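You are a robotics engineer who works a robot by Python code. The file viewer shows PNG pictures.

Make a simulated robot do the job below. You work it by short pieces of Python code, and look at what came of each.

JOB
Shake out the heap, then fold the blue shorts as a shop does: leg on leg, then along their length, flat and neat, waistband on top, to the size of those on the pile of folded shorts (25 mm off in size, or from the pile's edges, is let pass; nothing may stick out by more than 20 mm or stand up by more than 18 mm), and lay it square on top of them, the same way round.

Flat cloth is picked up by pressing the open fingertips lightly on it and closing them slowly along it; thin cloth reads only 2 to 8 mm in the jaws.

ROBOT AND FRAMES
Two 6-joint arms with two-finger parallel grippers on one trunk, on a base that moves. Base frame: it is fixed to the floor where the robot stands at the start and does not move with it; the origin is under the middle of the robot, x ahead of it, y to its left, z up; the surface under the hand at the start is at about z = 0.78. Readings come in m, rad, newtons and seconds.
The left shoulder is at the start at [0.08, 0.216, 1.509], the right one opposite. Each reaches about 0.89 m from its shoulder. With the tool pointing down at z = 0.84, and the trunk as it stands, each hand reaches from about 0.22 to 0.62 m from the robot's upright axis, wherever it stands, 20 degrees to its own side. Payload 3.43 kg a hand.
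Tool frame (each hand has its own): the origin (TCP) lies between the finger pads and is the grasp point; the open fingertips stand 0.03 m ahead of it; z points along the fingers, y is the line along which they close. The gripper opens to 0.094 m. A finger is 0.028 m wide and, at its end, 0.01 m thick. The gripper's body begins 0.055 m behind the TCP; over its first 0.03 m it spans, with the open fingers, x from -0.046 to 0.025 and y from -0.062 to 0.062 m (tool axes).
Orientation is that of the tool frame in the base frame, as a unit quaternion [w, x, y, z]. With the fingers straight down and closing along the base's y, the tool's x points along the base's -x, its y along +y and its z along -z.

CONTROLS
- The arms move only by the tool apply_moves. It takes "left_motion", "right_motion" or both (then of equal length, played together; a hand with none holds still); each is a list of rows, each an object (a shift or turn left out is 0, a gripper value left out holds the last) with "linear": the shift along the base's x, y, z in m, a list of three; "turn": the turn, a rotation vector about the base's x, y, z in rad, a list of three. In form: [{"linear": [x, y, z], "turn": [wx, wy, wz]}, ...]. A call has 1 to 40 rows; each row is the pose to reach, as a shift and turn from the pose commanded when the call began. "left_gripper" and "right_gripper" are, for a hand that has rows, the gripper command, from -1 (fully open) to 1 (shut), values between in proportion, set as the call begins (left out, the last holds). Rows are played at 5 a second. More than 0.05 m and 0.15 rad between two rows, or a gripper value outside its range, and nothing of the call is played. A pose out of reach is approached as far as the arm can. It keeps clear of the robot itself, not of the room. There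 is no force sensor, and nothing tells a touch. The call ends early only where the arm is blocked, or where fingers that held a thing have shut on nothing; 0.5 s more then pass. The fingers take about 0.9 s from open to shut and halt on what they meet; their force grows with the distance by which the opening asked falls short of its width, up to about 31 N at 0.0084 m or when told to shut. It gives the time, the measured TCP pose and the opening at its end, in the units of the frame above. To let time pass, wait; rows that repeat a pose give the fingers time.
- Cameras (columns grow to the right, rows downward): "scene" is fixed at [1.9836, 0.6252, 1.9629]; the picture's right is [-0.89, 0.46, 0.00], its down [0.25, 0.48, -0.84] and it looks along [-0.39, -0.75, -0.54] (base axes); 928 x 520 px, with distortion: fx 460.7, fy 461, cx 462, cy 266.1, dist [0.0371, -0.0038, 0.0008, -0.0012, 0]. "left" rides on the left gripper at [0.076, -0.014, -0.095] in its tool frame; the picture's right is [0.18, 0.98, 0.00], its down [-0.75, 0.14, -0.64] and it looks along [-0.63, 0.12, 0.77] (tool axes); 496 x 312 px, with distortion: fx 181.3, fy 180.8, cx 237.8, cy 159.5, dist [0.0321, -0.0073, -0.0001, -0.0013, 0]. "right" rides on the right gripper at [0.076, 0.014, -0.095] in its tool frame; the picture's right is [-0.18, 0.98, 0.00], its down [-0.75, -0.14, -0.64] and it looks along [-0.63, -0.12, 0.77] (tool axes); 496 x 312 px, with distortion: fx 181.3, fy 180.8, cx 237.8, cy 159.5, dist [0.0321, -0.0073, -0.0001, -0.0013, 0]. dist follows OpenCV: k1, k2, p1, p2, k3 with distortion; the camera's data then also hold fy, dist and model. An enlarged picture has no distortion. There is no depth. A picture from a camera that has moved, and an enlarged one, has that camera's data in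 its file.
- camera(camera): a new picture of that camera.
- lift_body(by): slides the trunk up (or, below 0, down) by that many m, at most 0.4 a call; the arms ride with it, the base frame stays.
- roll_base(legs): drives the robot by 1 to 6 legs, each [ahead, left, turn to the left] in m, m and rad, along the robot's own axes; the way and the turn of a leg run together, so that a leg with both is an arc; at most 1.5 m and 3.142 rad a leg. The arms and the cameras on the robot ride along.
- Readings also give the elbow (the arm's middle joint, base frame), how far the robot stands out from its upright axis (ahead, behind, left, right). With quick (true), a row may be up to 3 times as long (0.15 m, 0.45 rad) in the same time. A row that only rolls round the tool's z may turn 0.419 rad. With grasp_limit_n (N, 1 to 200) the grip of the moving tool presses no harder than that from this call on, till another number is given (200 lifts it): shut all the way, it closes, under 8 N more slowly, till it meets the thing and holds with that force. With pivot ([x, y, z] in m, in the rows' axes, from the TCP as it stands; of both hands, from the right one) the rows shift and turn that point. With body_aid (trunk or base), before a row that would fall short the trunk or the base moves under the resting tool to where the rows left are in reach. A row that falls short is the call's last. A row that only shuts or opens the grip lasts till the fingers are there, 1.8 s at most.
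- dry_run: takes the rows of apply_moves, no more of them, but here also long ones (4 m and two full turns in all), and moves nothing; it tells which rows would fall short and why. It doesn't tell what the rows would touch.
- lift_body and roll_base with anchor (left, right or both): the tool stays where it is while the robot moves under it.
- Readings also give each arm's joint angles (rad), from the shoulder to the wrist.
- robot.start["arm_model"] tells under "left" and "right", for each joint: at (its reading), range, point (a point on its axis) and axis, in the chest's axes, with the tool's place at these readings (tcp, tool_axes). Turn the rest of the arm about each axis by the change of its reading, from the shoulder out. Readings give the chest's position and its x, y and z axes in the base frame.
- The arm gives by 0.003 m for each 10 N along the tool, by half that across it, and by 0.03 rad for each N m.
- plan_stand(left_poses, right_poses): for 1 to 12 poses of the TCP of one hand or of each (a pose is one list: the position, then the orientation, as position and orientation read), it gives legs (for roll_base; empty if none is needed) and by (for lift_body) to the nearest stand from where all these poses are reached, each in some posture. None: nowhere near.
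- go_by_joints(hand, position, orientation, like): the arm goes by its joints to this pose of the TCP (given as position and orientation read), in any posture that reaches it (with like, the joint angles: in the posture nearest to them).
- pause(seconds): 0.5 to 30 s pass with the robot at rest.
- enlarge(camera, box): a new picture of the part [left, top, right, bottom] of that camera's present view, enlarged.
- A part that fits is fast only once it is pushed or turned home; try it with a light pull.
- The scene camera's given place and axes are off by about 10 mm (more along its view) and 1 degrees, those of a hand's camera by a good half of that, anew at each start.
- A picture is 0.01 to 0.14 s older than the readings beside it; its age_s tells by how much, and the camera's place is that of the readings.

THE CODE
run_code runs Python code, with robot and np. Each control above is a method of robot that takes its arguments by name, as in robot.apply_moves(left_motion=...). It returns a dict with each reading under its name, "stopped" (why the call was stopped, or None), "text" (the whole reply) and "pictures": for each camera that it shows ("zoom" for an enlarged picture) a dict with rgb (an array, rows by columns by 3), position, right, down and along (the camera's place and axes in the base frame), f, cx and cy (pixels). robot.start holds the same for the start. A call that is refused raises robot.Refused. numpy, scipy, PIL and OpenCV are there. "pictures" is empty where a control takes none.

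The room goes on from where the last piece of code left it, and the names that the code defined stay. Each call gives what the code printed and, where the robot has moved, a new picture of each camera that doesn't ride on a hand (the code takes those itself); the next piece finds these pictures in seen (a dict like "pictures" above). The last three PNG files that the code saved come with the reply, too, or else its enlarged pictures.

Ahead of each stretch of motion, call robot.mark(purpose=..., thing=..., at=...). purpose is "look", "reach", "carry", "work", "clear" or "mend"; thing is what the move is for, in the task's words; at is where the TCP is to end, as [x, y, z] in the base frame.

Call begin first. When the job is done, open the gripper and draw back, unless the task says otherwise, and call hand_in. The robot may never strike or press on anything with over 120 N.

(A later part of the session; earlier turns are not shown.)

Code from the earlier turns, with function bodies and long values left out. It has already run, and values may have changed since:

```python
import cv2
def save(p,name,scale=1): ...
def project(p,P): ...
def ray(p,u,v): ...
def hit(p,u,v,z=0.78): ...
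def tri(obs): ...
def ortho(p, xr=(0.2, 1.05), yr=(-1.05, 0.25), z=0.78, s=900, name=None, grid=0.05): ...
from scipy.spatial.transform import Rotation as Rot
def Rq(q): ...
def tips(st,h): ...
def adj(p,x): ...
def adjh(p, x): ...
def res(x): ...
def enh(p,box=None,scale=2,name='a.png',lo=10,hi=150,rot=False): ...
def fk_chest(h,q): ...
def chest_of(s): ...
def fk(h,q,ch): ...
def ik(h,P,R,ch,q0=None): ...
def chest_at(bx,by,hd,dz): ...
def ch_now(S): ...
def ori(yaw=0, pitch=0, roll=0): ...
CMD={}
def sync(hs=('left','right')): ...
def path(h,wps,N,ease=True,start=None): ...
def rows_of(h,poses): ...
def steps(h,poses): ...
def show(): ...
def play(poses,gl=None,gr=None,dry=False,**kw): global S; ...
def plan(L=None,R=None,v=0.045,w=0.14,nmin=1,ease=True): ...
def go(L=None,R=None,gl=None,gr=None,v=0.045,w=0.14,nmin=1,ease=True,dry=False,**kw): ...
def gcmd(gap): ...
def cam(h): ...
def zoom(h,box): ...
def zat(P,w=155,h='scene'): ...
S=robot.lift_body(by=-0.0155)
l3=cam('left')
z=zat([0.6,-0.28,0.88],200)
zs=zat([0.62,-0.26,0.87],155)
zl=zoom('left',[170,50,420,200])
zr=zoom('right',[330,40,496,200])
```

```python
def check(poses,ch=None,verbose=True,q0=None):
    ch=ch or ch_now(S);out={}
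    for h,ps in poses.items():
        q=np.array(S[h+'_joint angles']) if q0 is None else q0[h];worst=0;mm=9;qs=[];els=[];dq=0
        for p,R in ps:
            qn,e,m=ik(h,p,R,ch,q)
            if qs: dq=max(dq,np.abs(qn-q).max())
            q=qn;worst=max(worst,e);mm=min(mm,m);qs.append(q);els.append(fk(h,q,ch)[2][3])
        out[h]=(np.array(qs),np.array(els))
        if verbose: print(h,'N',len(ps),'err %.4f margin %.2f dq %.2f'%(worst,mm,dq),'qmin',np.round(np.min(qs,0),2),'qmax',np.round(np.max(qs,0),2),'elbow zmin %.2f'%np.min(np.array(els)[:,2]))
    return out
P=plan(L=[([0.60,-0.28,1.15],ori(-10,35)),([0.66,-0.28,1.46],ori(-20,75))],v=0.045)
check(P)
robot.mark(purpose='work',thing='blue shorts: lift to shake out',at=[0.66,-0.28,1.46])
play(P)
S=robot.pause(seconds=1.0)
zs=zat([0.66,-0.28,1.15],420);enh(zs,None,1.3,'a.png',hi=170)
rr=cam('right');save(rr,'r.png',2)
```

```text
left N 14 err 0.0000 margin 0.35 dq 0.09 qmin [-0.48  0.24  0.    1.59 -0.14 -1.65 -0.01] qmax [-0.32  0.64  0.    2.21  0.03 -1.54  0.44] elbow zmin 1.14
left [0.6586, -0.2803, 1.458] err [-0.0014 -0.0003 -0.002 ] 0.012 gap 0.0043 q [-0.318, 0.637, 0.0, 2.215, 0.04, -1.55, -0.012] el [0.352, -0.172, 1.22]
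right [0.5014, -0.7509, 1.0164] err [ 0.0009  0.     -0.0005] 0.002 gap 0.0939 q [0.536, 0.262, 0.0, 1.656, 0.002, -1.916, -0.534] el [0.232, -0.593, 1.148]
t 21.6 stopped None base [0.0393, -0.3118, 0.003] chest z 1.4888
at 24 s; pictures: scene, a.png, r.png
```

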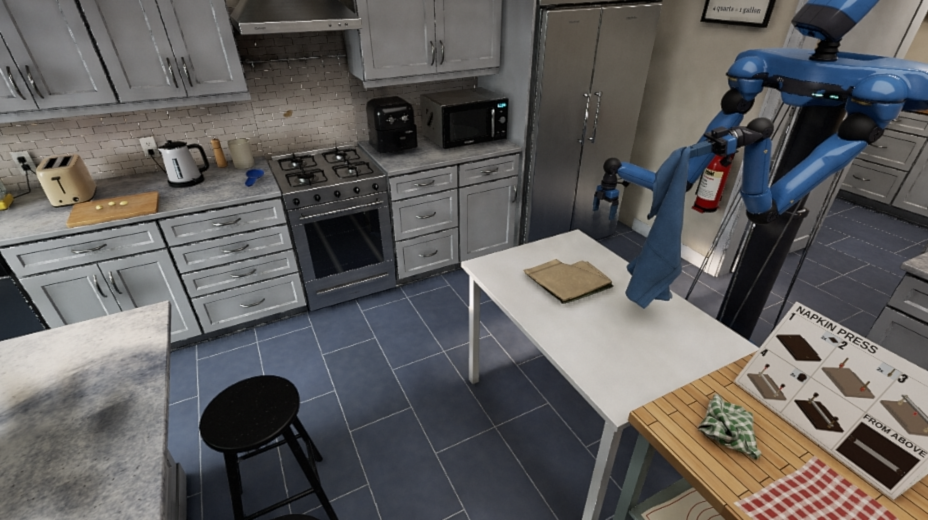

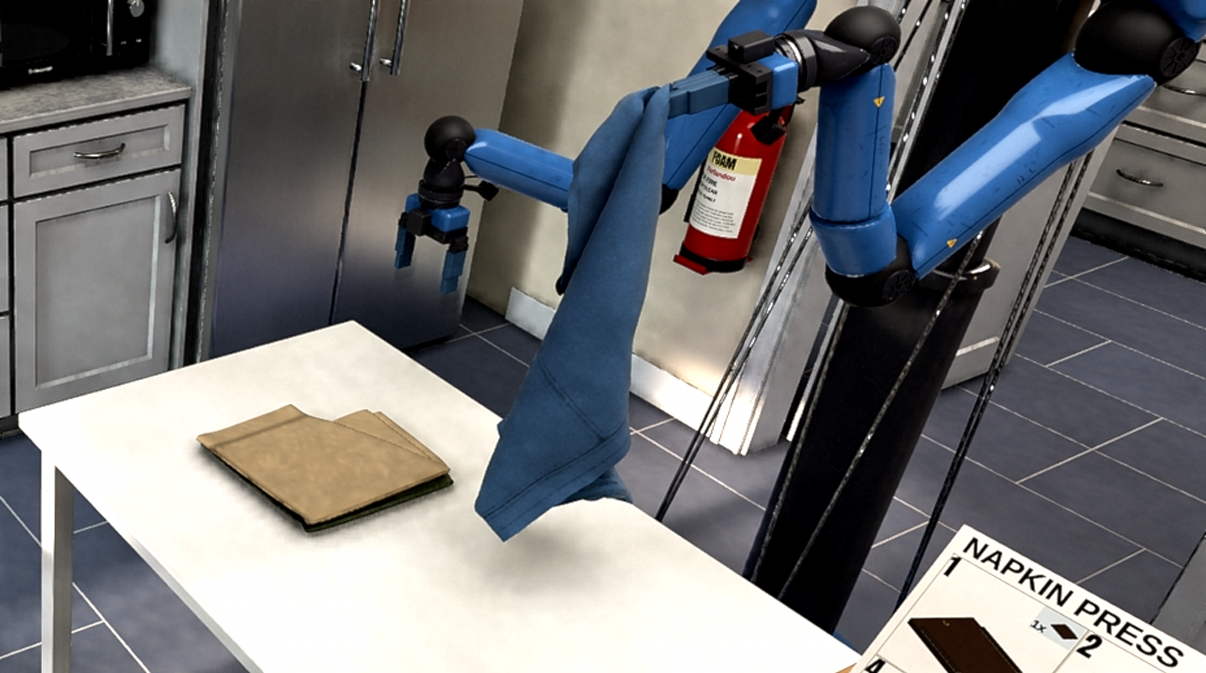

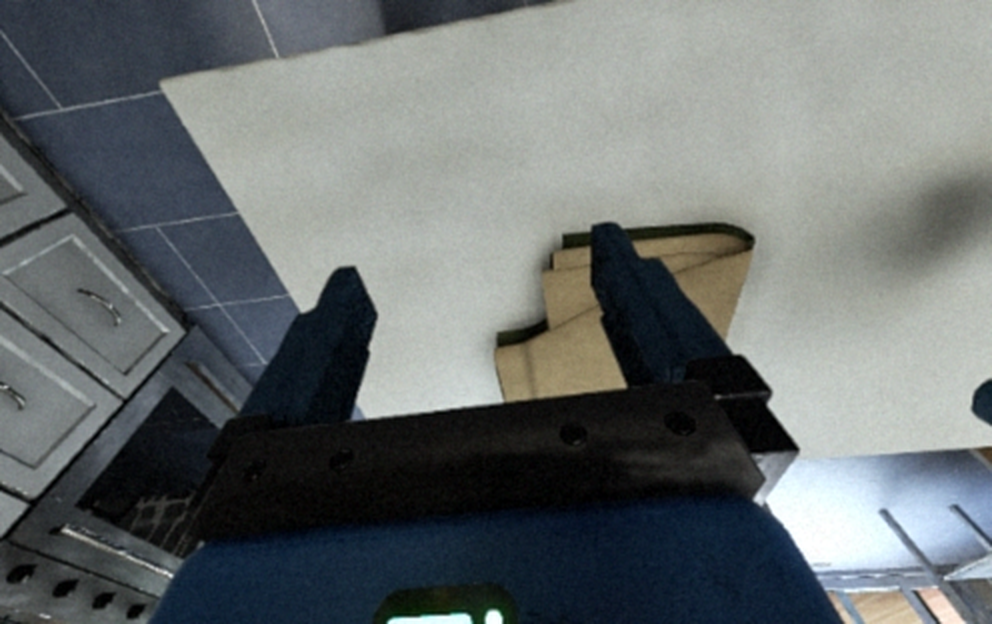

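```python
zs=zoom('scene',[590,235,745,322]);enh(zs,[150,0,700,518],2.0,'a.png',hi=130)
zs2=zoom('scene',[600,135,790,241]);enh(zs2,None,1.3,'c.png',hi=130)
l=cam('left');enh(l,None,2.4,'b.png',hi=150)
```

```text
at 29 s; pictures: a.png, c.png, b.png
```

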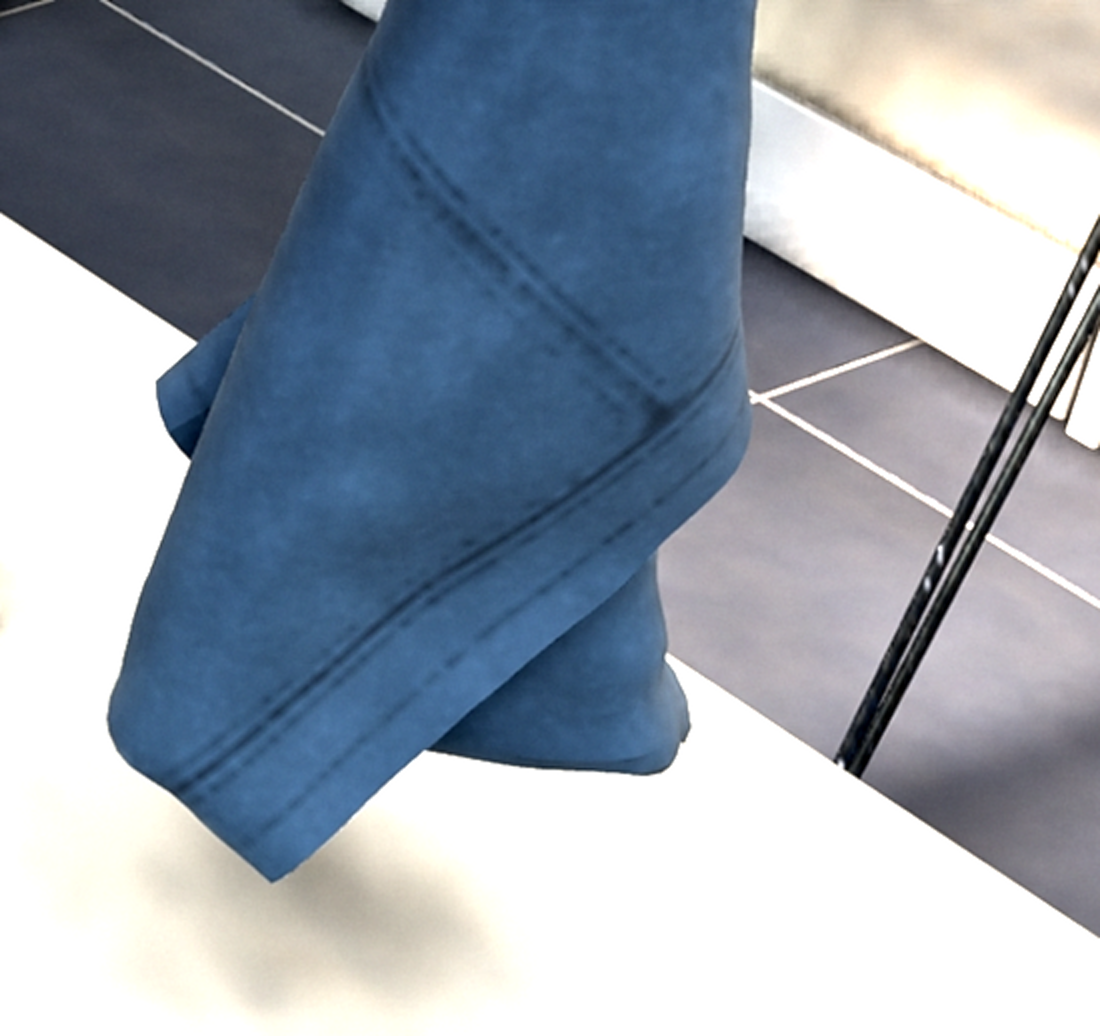

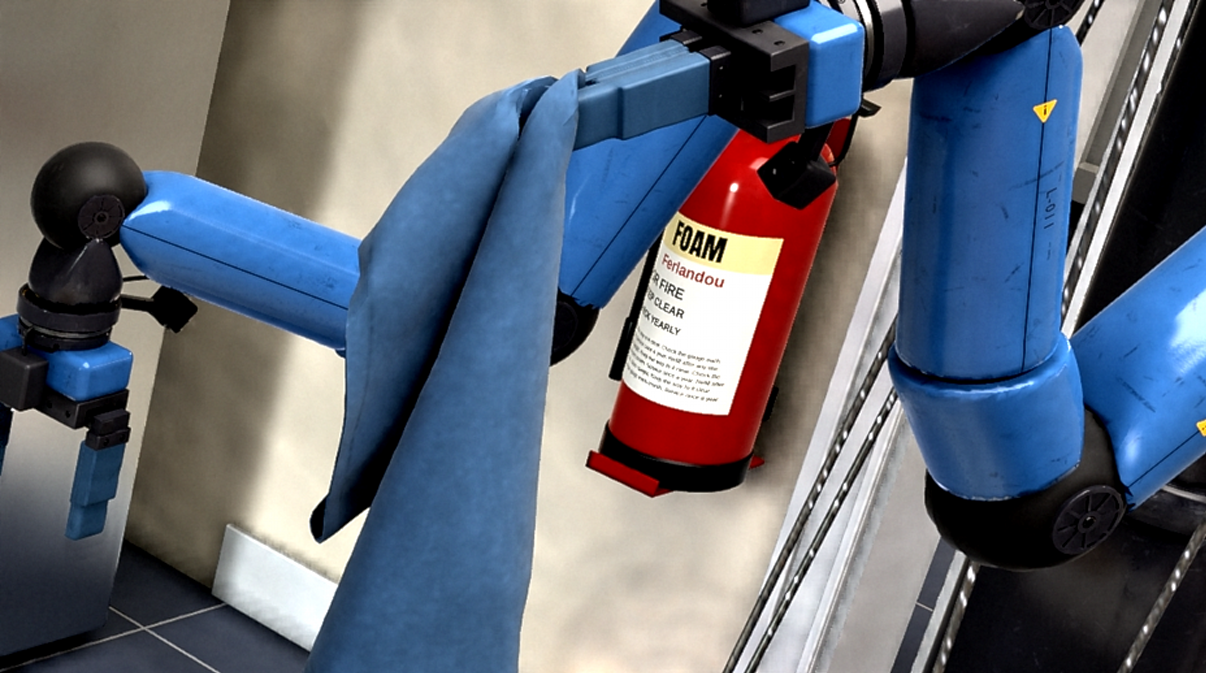

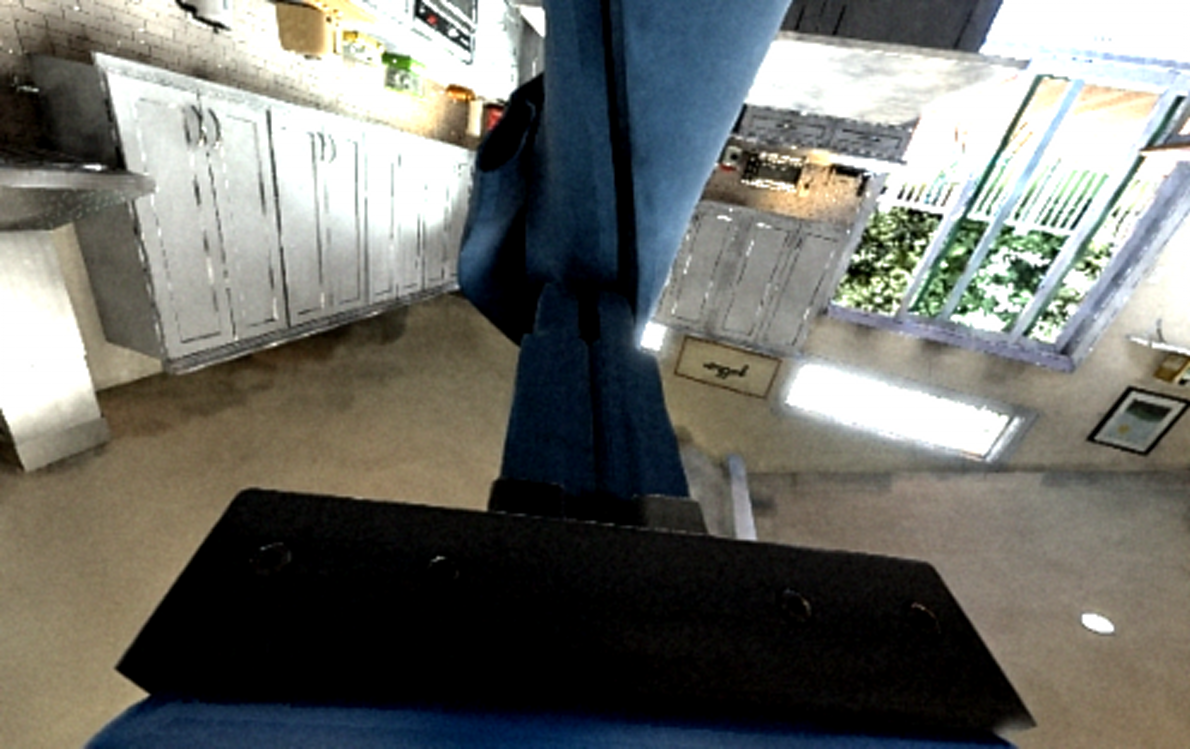

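```python
P=plan(R=[([0.55,-0.57,1.06],ori(55,75))],v=0.045)
check(P)
robot.mark(purpose='reach',thing='blue shorts, waist corner',at=[0.55,-0.57,1.06])
play(P)
rr=cam('right');enh(rr,None,2.4,'r.png',hi=150,rot=True)
zr=zat([0.69,-0.29,1.1],300,'right');enh(zr,None,2.4,'a.png',hi=120,rot=True)
```

```text
right N 15 err 0.0000 margin 0.10 dq 0.11 qmin [ 0.54  0.03  0.    1.59  0.05 -1.9  -1.49] qmax [ 0.62  0.24  0.    1.84  1.31 -1.55 -0.55] elbow zmin 1.13
left [0.6586, -0.2802, 1.4579] err [-0.0014 -0.0002 -0.0021] 0.012 gap 0.0043 q [-0.318, 0.637, 0.0, 2.213, 0.04, -1.55, -0.012] el [0.353, -0.172, 1.22]
right [0.5506, -0.5695, 1.0599] err [ 0.0006  0.0005 -0.0001] 0.007 gap 0.0939 q [0.578, 0.056, 0.0, 1.583, 1.304, -1.553, -1.491] el [0.168, -0.558, 1.129]
t 33.4 stopped None base [0.0393, -0.3118, 0.003] chest z 1.4887
at 36 s; pictures: scene, r.png, a.png
```

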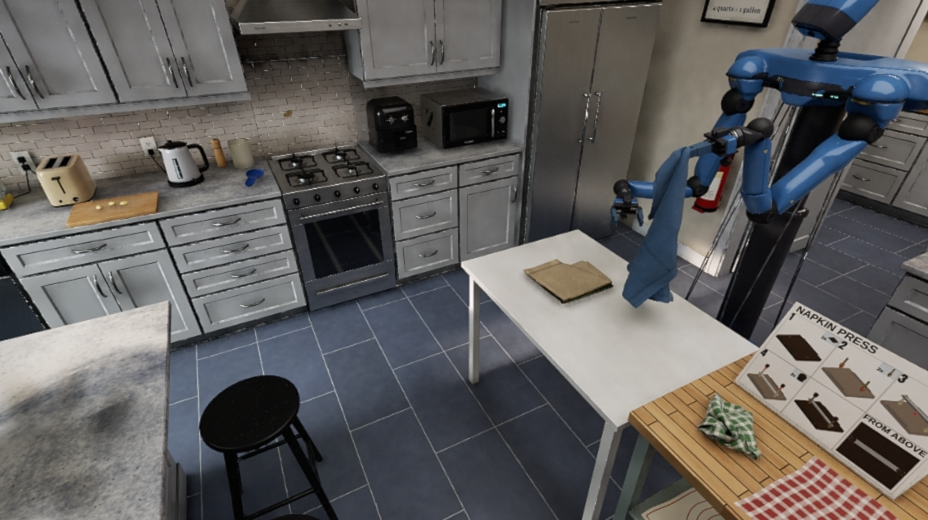

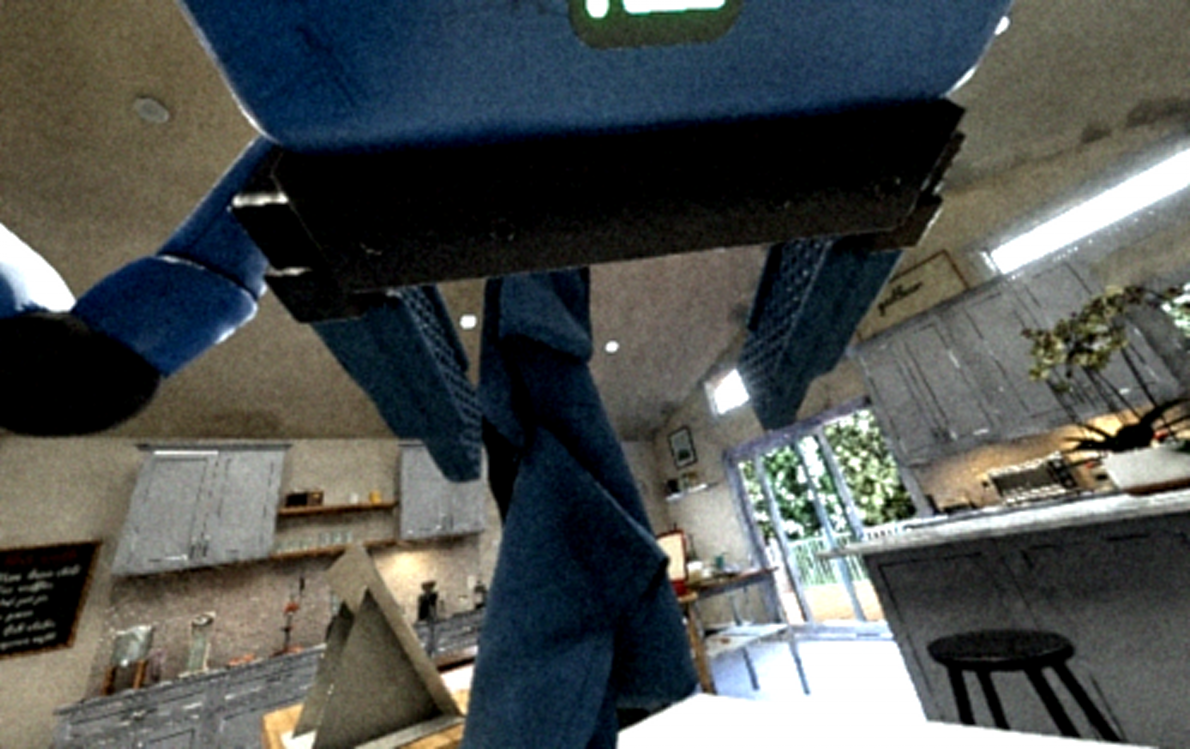

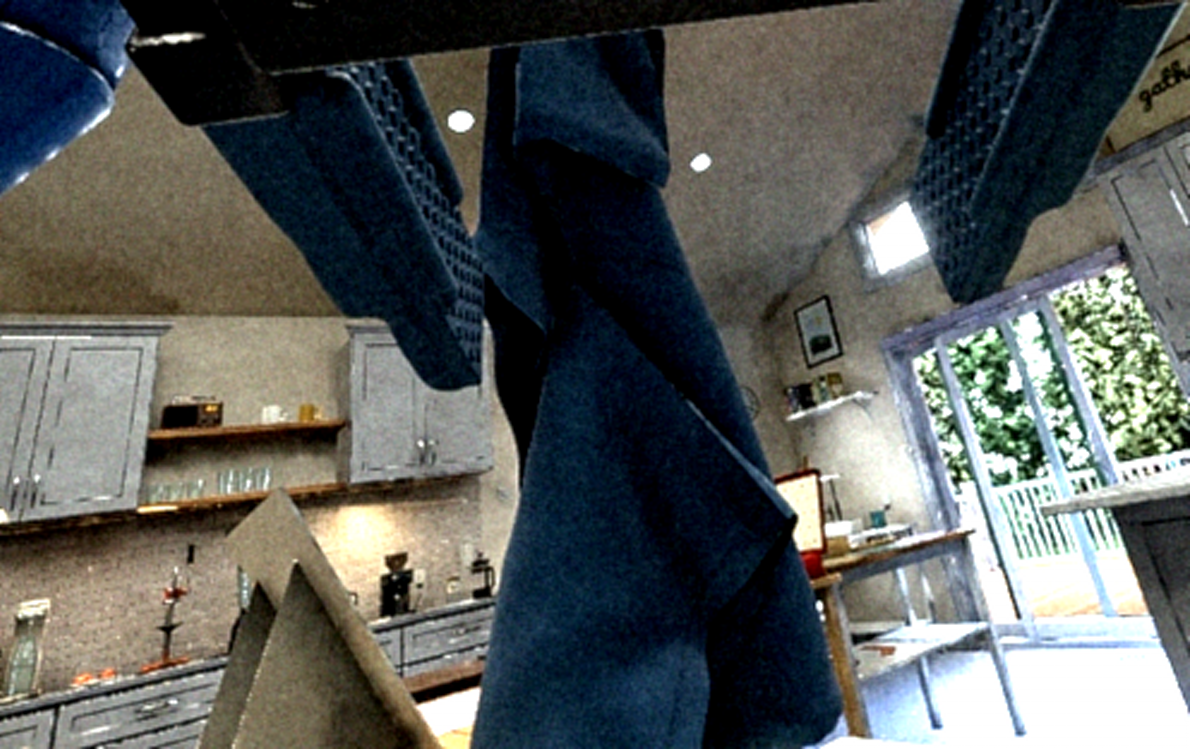

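```python
def zavg(h,box,n=4):
    ps=[zoom(h,box) for i in range(n)];p=dict(ps[-1]);p['rgb']=np.mean([a['rgb'] for a in ps],0).astype(np.float32);return p
def unrot(p,u,v,k): 
    H,W=p['rgb'].shape[:2];return (W-1-u/k,H-1-v/k)
zr=zavg('right',[200,80,350,200]);enh(zr,None,2.4,'a.png',lo=0,hi=80,rot=True)
zs=zoom('scene',[590,205,790,317]);enh(zs,None,1.4,'b.png',hi=130)
zl=zavg('left',[150,0,380,140],2);enh(zl,None,2.4,'c.png',lo=0,hi=110,rot=True)
```

```text
at 38 s; pictures: a.png, b.png, c.png
```

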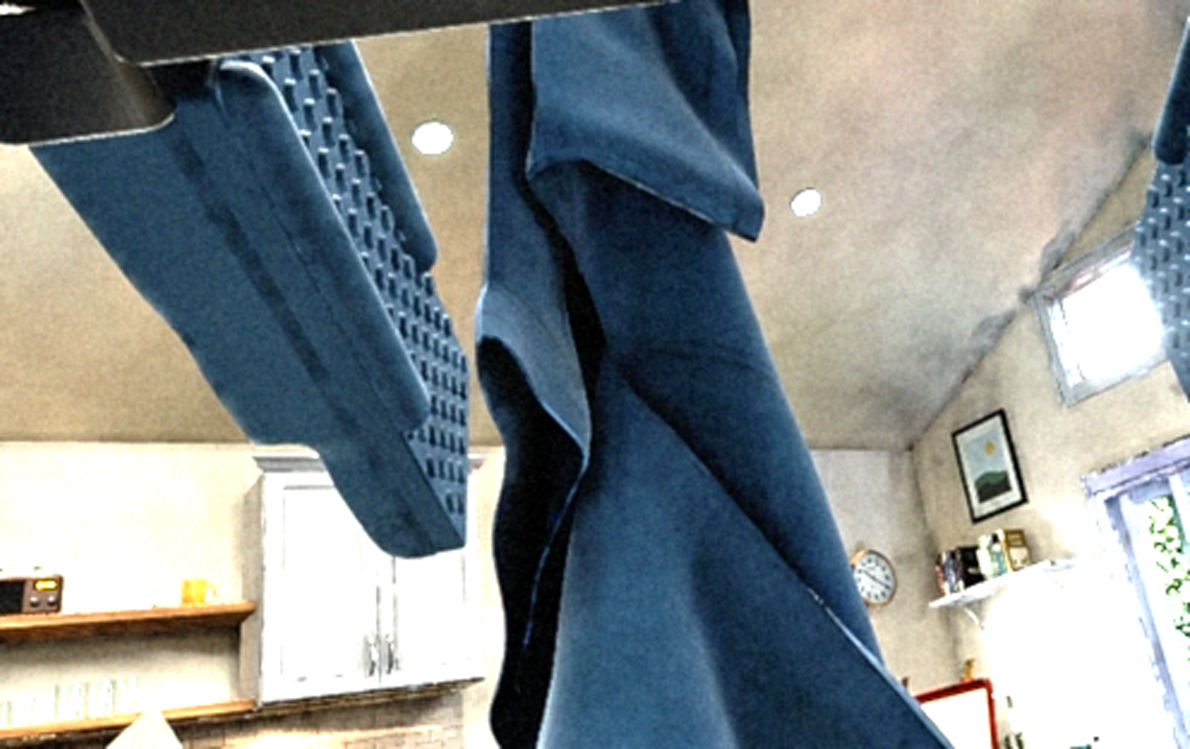

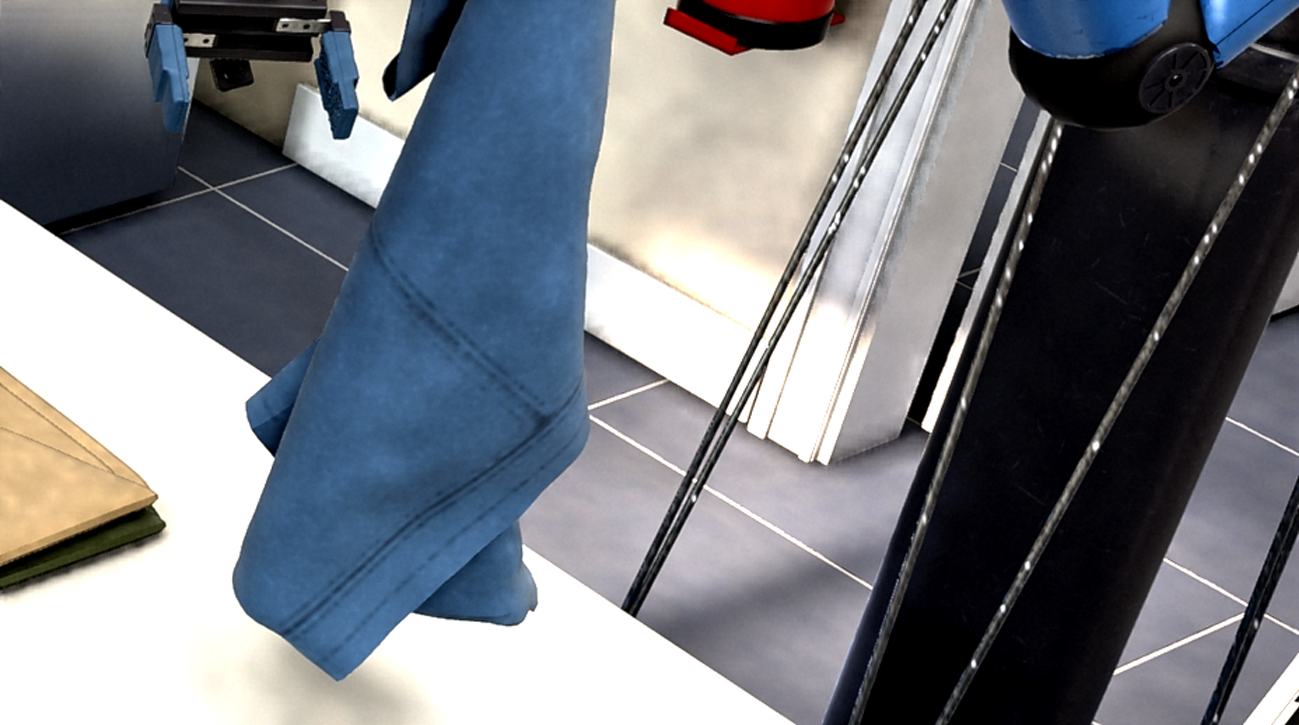

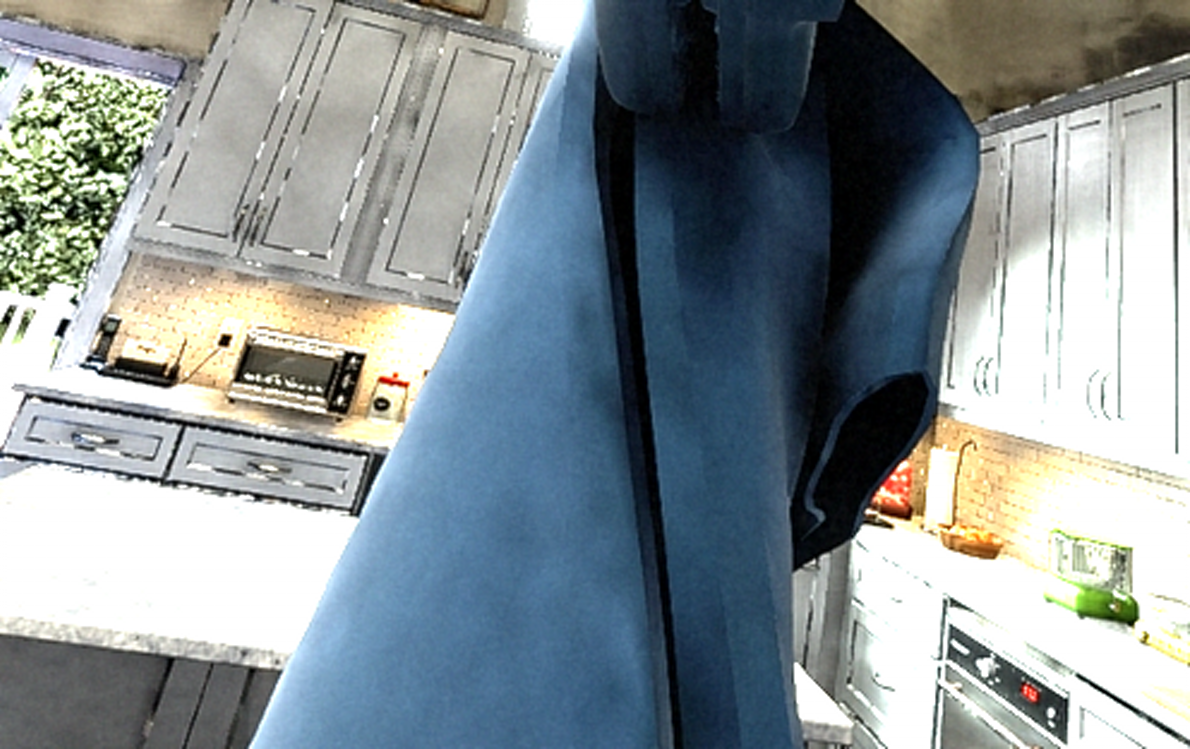

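```python
zr3=zavg('right',[150,0,330,115]);enh(zr3,None,2.4,'a.png',lo=0,hi=80,rot=True)
print('inner hem',tri([(zs,248/1.4,410/1.4),(rr,*unrot(rr,667,560,2.4))]))
print('bulge',tri([(zs,237/1.4,590/1.4),(rr,*unrot(rr,699,690,2.4))]))
print('upper hem',tri([(zs,393/1.4,98/1.4),(zr,*unrot(zr,755,238,2.4))]))
for z in (0.90,0.92,0.94,0.96,0.98): print(z,hit(zs,340/1.4,680/1.4,z),hit(zs,285/1.4,638/1.4,z+0.025))
for z in (1.0,1.04,1.08,1.12): print(z,hit(zs,575/1.4,462/1.4,z))
for z in (0.84,0.87,0.9): print(z,hit(zs,525/1.4,620/1.4,z))
print('shadow',hit(zs,330/1.4,690/1.4,0.78))
```

```text
inner hem (array([ 0.76627707, -0.34834422,  1.00545526]), [np.float64(0.0007872164099295075), np.float64(0.0007872164099297257)])
bulge (array([ 0.78919363, -0.31874585,  0.90448607]), [np.float64(0.008268465406756782), np.float64(0.008268465406757072)])
upper hem (array([ 0.75190844, -0.3126167 ,  1.21949754]), [np.float64(0.00038741707085368293), np.float64(0.0003874170708535786)])
0.9 [ 0.78790204 -0.22794554  0.9       ] [ 0.81465884 -0.24967688  0.925     ]
0.92 [ 0.81044444 -0.21177053  0.92      ] [ 0.83722868 -0.23269181  0.945     ]
0.94 [ 0.83298684 -0.19559551  0.94      ] [ 0.85979852 -0.21570673  0.965     ]
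0.96 [ 0.85552924 -0.1794205   0.96      ] [ 0.88236837 -0.19872166  0.985     ]
0.98 [ 0.87807164 -0.16324548  0.98      ] [ 0.90493821 -0.18173659  1.005     ]
1.0 [ 0.63631558 -0.22597184  1.        ]
1.04 [ 0.69240443 -0.19033676  1.04      ]
1.08 [ 0.74849327 -0.15470168  1.08      ]
1.12 [ 0.80458212 -0.1190666   1.12      ]
0.84 [ 0.57722425 -0.26485067  0.84      ]
0.87 [ 0.61486706 -0.24089919  0.87      ]
0.9 [ 0.65250986 -0.21694772  0.9       ]
shadow [ 0.66563016 -0.3207603   0.78      ]
at 38 s; pictures: a.png
```

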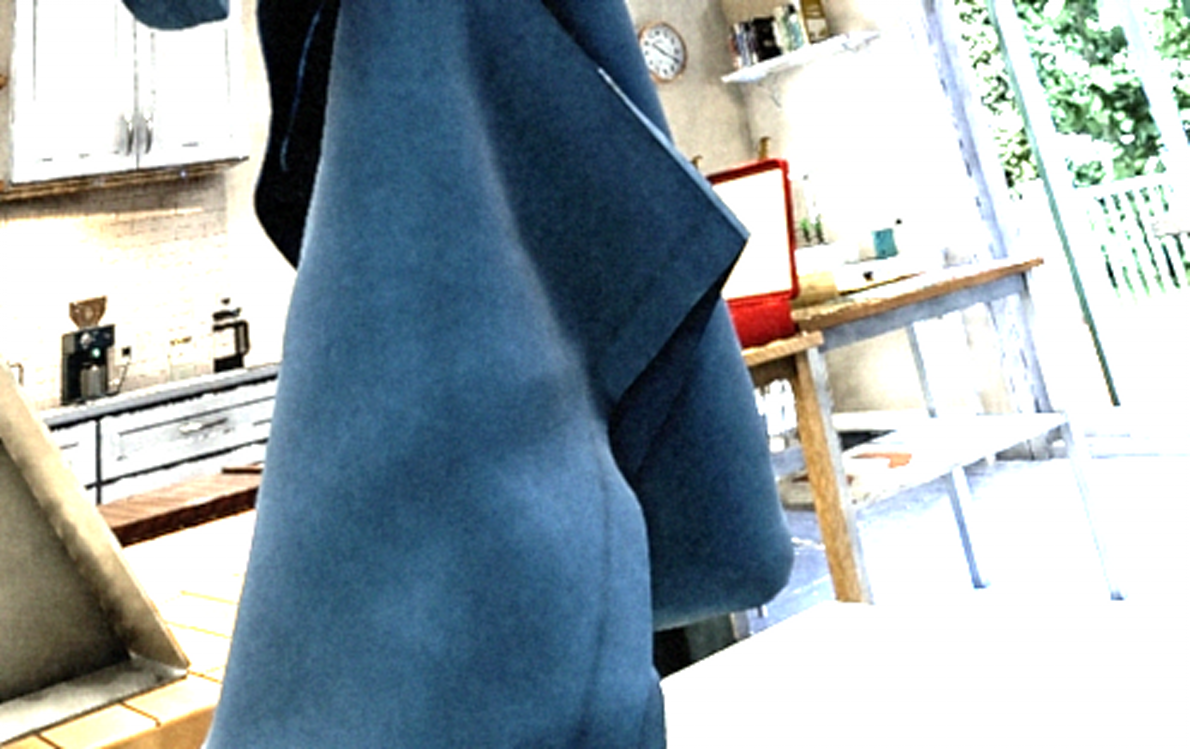

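```python
def frame(z,x):
    z=np.array(z,float);z/=np.linalg.norm(z);x=np.array(x,float);x=x-z*(x@z);x/=np.linalg.norm(x)
    return np.stack([x,np.cross(z,x),z],1)
def dirv(az,el):
    a,e=np.radians([az,el]);return np.array([np.cos(a)*np.cos(e),np.sin(a)*np.cos(e),np.sin(e)])
def spin(R,deg): return R@Rot.from_euler('z',deg,degrees=True).as_matrix()
Rz80=Rot.from_euler('z',80,degrees=True).as_matrix()
ein=Rz80@np.array([-0.57,0.2,0.8]);print(ein)
RG=frame(dirv(10,0),ein);print(RG)
for sg in(1,-1):
    Rw=[([0.48,-0.52,1.05],spin(ori(25,60),sg*50),1),([0.47,-0.42,1.02],spin(ori(5,70),sg*110),2),([0.52,-0.30,1.0],RG,3)]
    Lw=[([0.68,-0.34,1.51],ori(20,75),1),([0.70,-0.40,1.55],ori(60,75),2)]
    P=plan(L=Lw,R=Rw);o=check(P);print(np.round(o['right'][0][::3],2));print('elbow dist',np.min(np.linalg.norm(o['left'][1]-o['right'][1],axis=1)))
    play(P,dry=True)
```

```text
[-0.29594101 -0.52661078  0.8       ]
[[ 0.08757376  0.14994841  0.98480775]
 [-0.49665549 -0.85039969  0.17364818]
 [ 0.86351848 -0.5043172   0.        ]]
Traceback (most recent call last):
  File "code22", line 13, in <module>
    P=plan(L=Lw,R=Rw);o=check(P);print(np.round(o['right'][0][::3],2));print('elbow dist',np.min(np.linalg.norm(o['left'][1]-o['right'][1],axis=1)))
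  File "code11", line 50, in plan
    raise Exception('too long')
Exception: too long
at 38 s; pictures: none, as the robot has not moved
```

```python
print(np.degrees(Rot.from_matrix(ori(10,90).T@RG).as_rotvec()))
for sg in(1,-1):
    Rw=[([0.48,-0.52,1.05],spin(ori(28,62),sg*45)),([0.47,-0.42,1.02],spin(ori(8,70),sg*100)),([0.52,-0.30,1.0],RG)]
    Lw=[([0.68,-0.34,1.51],ori(20,75)),([0.70,-0.40,1.55],ori(60,75))]
    try: P=plan(L=Lw,R=Rw)
    except Exception as e: print(sg,e);continue
    o=check(P);print(np.round(o['right'][0][::3],2));print('elbow dist',np.min(np.linalg.norm(o['left'][1]-o['right'][1],axis=1)))
    play(P,dry=True)
```

```text
[ 1.35835085e-14 -7.51386605e-15 -1.49713963e+02]
left N 38 err 0.0023 margin 0.13 dq 0.16 qmin [-0.78  0.65  0.    0.22 -1.43 -1.88  0.  ] qmax [-0.33  1.64  0.    2.2  -0.   -1.54  1.35] elbow zmin 1.22
right N 38 err 0.0358 margin 0.00 dq 1.66 qmin [-0.77 -0.52  0.    1.45 -0.91 -1.53 -1.43] qmax [0.58 0.03 0.   2.1  1.48 0.65 3.  ] elbow zmin 1.12
[[ 0.58  0.03  0.    1.62  1.3  -1.53 -1.43]
 [ 0.58 -0.09  0.    1.76  1.27 -1.44 -1.22]
 [ 0.56 -0.23  0.    1.91  1.18 -1.3  -0.93]
 [ 0.46 -0.35  0.    2.05  1.01 -1.13 -0.52]
 [ 0.3  -0.44  0.    2.1   0.9  -0.88 -0.08]
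 [ 0.02 -0.51  0.    2.06  0.72 -0.49  0.5 ]
 [-0.35 -0.5   0.    2.   -0.52 -0.32  2.18]
 [-0.51 -0.47  0.    1.94 -0.91 -0.38  3.  ]
 [-0.44 -0.43  0.    1.9  -0.54 -0.22  3.  ]
 [-0.41 -0.38  0.    1.79 -0.18 -0.03  3.  ]
 [-0.69 -0.29  0.    1.64  1.34  0.47  1.85]
 [-0.73 -0.23  0.    1.54  1.23  0.56  2.24]
 [-0.76 -0.17  0.    1.47  1.19  0.63  2.51]]
elbow dist 0.41600039271742467
right hand would fall short: row 23, 24, 25, 26, 27, 28, 29, 30, 31, 32, 33, 34, 35, 36, 37, 38 (row 23: joint 6 at its end (1 is at the shoulder); short by 0.01 m and 0.122 rad; another posture of the arm reaches the last pose; with body_aid the robot looks for a place from which the rows are in reach)
left N 24 err 0.0023 margin 0.13 dq 0.26 qmin [-0.78  0.65  0.    0.22 -1.43 -1.88  0.01] qmax [-0.34  1.64  0.    2.2  -0.02 -1.54  1.35] elbow zmin 1.22
right N 24 err 0.0000 margin 0.44 dq 0.48 qmin [-0.77 -0.51  0.    1.45 -1.96 -1.54 -1.92] qmax [ 0.58  0.02  0.    2.13  1.28 -0.39 -0.56] elbow zmin 1.12
[[ 0.58  0.02  0.    1.65  1.28 -1.54 -1.52]
 [ 0.56 -0.14  0.    1.86  1.15 -1.44 -1.63]
 [ 0.46 -0.33  0.    2.06  0.97 -1.19 -1.8 ]
 [ 0.19 -0.47  0.    2.13  0.73 -0.79 -1.92]
 [-0.23 -0.51  0.    2.06 -0.06 -0.39 -1.45]
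 [-0.58 -0.45  0.    1.91 -1.15 -0.49 -0.66]
 [-0.72 -0.33  0.    1.72 -1.57 -0.6  -0.56]
 [-0.76 -0.21  0.    1.54 -1.83 -0.64 -0.56]]
elbow dist 0.4113443942377382
every row is in reach
at 38 s; pictures: scene
```

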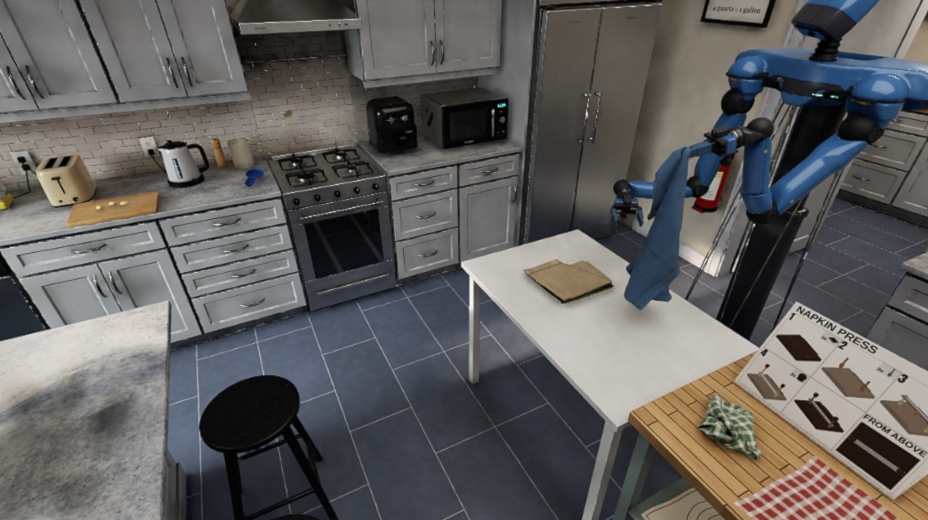

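```python
sg=-1
Rw=[([0.47,-0.53,1.05],spin(ori(28,62),sg*45)),([0.45,-0.42,1.02],spin(ori(5,66),sg*100)),([0.50,-0.285,1.0],RG)]
Lw=[([0.665,-0.33,1.51],ori(20,75)),([0.67,-0.385,1.55],ori(60,75))]
P=plan(L=Lw,R=Rw,nmin=26);o=check(P)
r=play(P,dry=True)
if 'every row' in r['text']:
    robot.mark(purpose='reach',thing='blue shorts, waist corner',at=[0.50,-0.285,1.0])
    play(P)
    S=robot.pause(seconds=1.5)
    rr=cam('right');enh(rr,None,2.4,'r.png',hi=150)
    zs=zat([0.66,-0.32,1.05],220);enh(zs,None,1.4,'b.png',hi=130)
```

```text
left N 26 err 0.0000 margin 0.07 dq 0.09 qmin [-0.8   0.65  0.    0.79 -1.5  -1.94  0.01] qmax [-0.34  1.38  0.    2.2  -0.02 -1.55  1.02] elbow zmin 1.22
right N 26 err 0.0000 margin 0.41 dq 0.46 qmin [-0.86 -0.56  0.    1.45 -1.9  -1.54 -1.94] qmax [ 0.59  0.02  0.    2.16  1.28 -0.47 -0.6 ] elbow zmin 1.12
right hand would fall short: row 8, 9, 10, 11, 12, 13, 14, 15, 16, 17, 18, 19, 20 (row 8: the arm would meet the robot's body; short by 0.009 m and 0.087 rad; another posture of the arm reaches the last pose; with body_aid the robot looks for a place from which the rows are in reach)
at 38 s; pictures: scene
```

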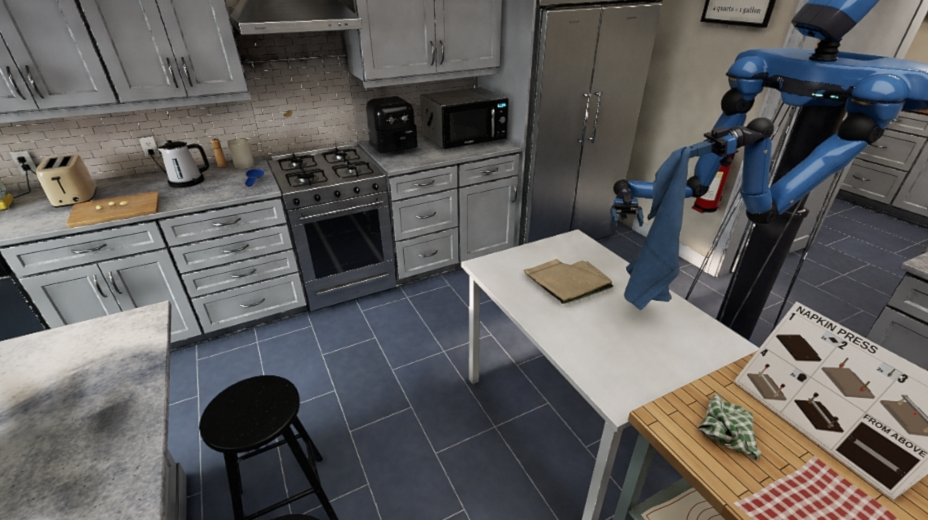

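```python
Rw=[([0.485,-0.52,1.05],spin(ori(28,62),sg*45)),([0.475,-0.42,1.02],spin(ori(8,68),sg*100)),([0.52,-0.29,1.0],RG)]
Lw=[([0.675,-0.33,1.51],ori(20,75)),([0.69,-0.385,1.55],ori(60,75))]
P=plan(L=Lw,R=Rw,nmin=26);o=check(P)
r=play(P,dry=True)
if 'every row' in r['text']:
    robot.mark(purpose='reach',thing='blue shorts, waist corner',at=[0.52,-0.29,1.0])
    play(P)
    S=robot.pause(seconds=1.5)
    rr=cam('right');enh(rr,None,2.4,'r.png',hi=150)
    zs=zat([0.66,-0.32,1.05],220);enh(zs,None,1.4,'b.png',hi=130)
```

```text
left N 26 err 0.0000 margin 0.10 dq 0.10 qmin [-0.78  0.65  0.    0.63 -1.46 -1.91  0.01] qmax [-0.34  1.45  0.    2.2  -0.02 -1.55  1.12] elbow zmin 1.22
right N 26 err 0.0000 margin 0.44 dq 0.40 qmin [-0.79 -0.49  0.    1.43 -1.94 -1.54 -1.9 ] qmax [ 0.58  0.02  0.    2.12  1.28 -0.43 -0.58] elbow zmin 1.12
every row is in reach
left [0.6883, -0.3852, 1.548] err [-0.0017 -0.0002 -0.002 ] 0.016 gap 0.004 q [-0.78, 1.419, 0.0, 0.695, -1.454, -1.909, 1.08] el [0.379, -0.351, 1.471]
right [0.5204, -0.2898, 0.9998] err [ 0.0004  0.0002 -0.0002] 0.006 gap 0.0939 q [-0.792, -0.136, 0.0, 1.424, -1.939, -0.674, -0.578] el [0.112, -0.536, 1.125]
t 43.4 stopped None base [0.0393, -0.3118, 0.003] chest z 1.4887
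at 45 s; pictures: scene, r.png, b.png
```

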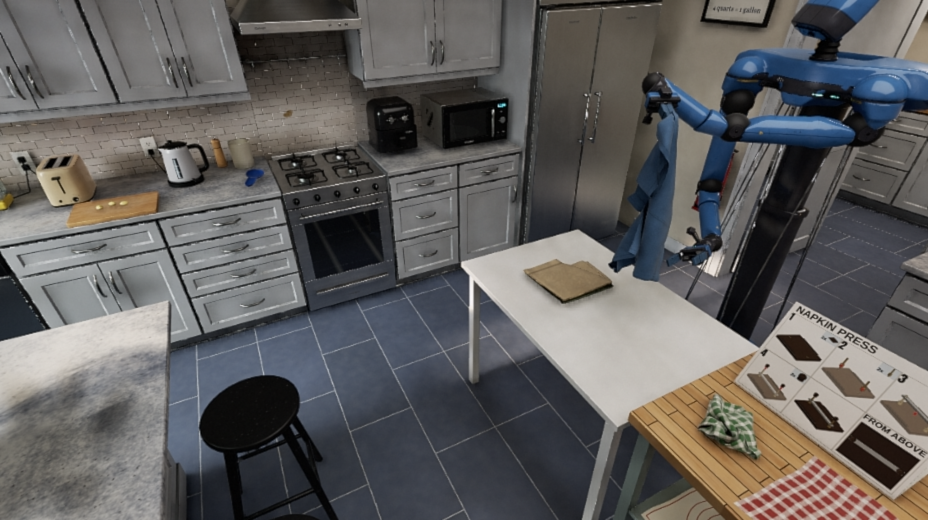

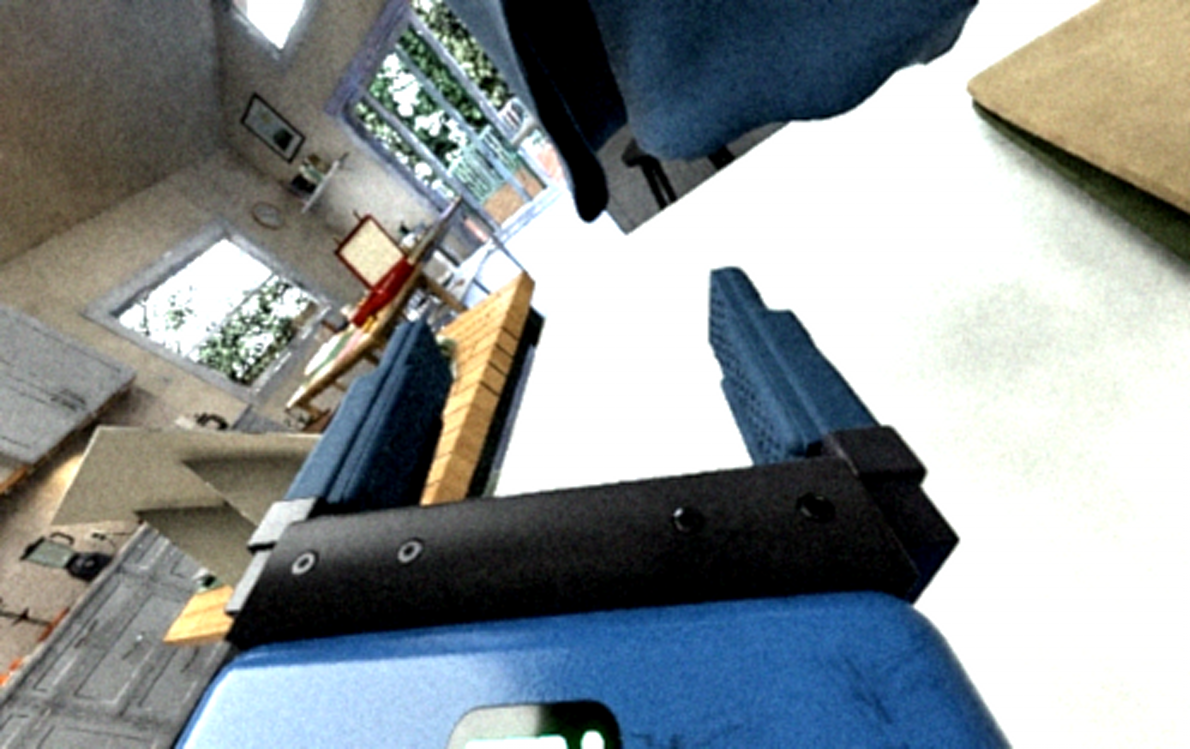

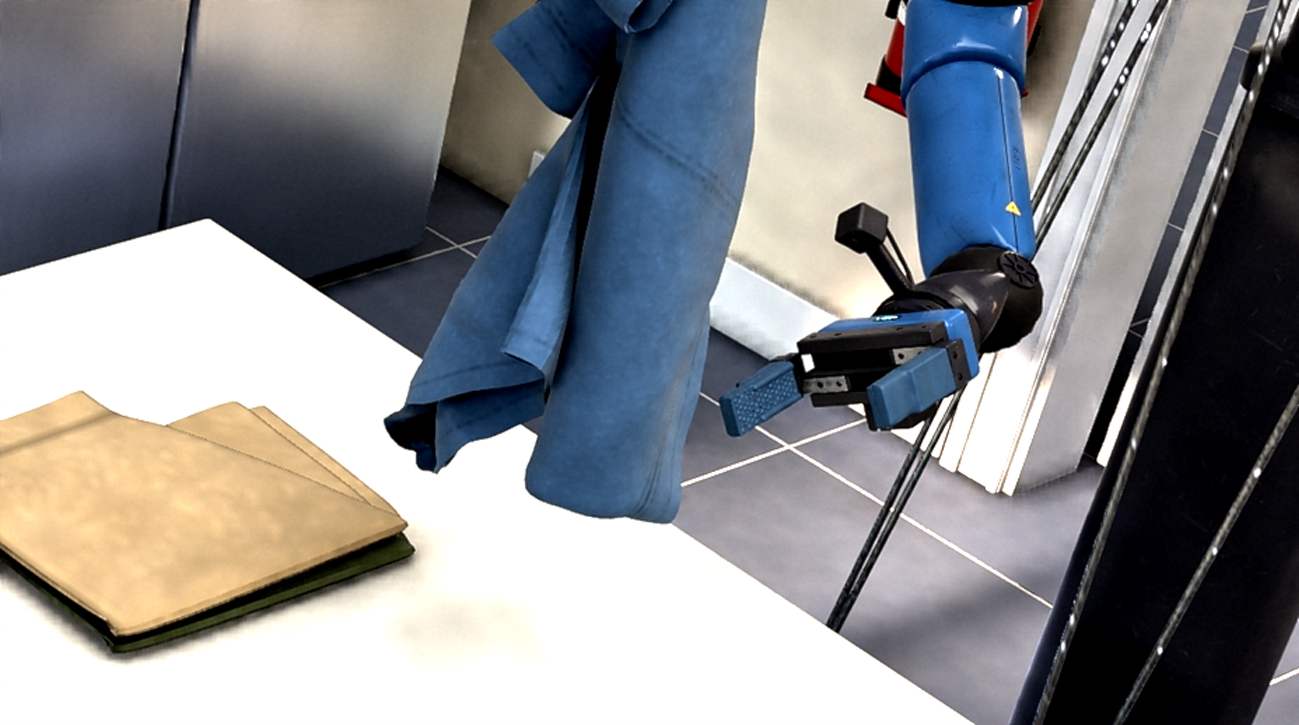

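```python
print(tri([(rr,590/2.4,220/2.4),(zs,672/1.4,523/1.4)]))
def blue(p):
    a=p['rgb'].astype(float);return (a[...,2]>a[...,0]*1.35+3)
import time
for i in range(6):
    r_=robot.camera(camera='right');p=r_['pictures']['right']
    g=cv2.GaussianBlur(p['rgb'].astype(np.float32),(5,5),0).mean(-1)[40:115,215:275]
    m=g<28;ys,xs=np.nonzero(m);j=ys>=ys.max()-3
    print(r_.get('t'),xs[j].mean()+215,ys.max()+40)
rr=p;enh(rr,[150,0,400,160],4,'r.png',hi=130)
zs=zat([0.64,-0.27,1.02],155);enh(zs,None,1.4,'b.png',hi=130)
```

```text
(array([ 0.69488743, -0.25615177,  0.97843736]), [np.float64(0.0003605982809395206), np.float64(0.000360598280939557)])
None 245.17391304347825 90
None 245.17391304347825 90
None 245.17391304347825 90
None 245.08333333333334 90
None 245.17391304347825 90
None 245.08333333333334 90
at 45 s; pictures: r.png, b.png
```

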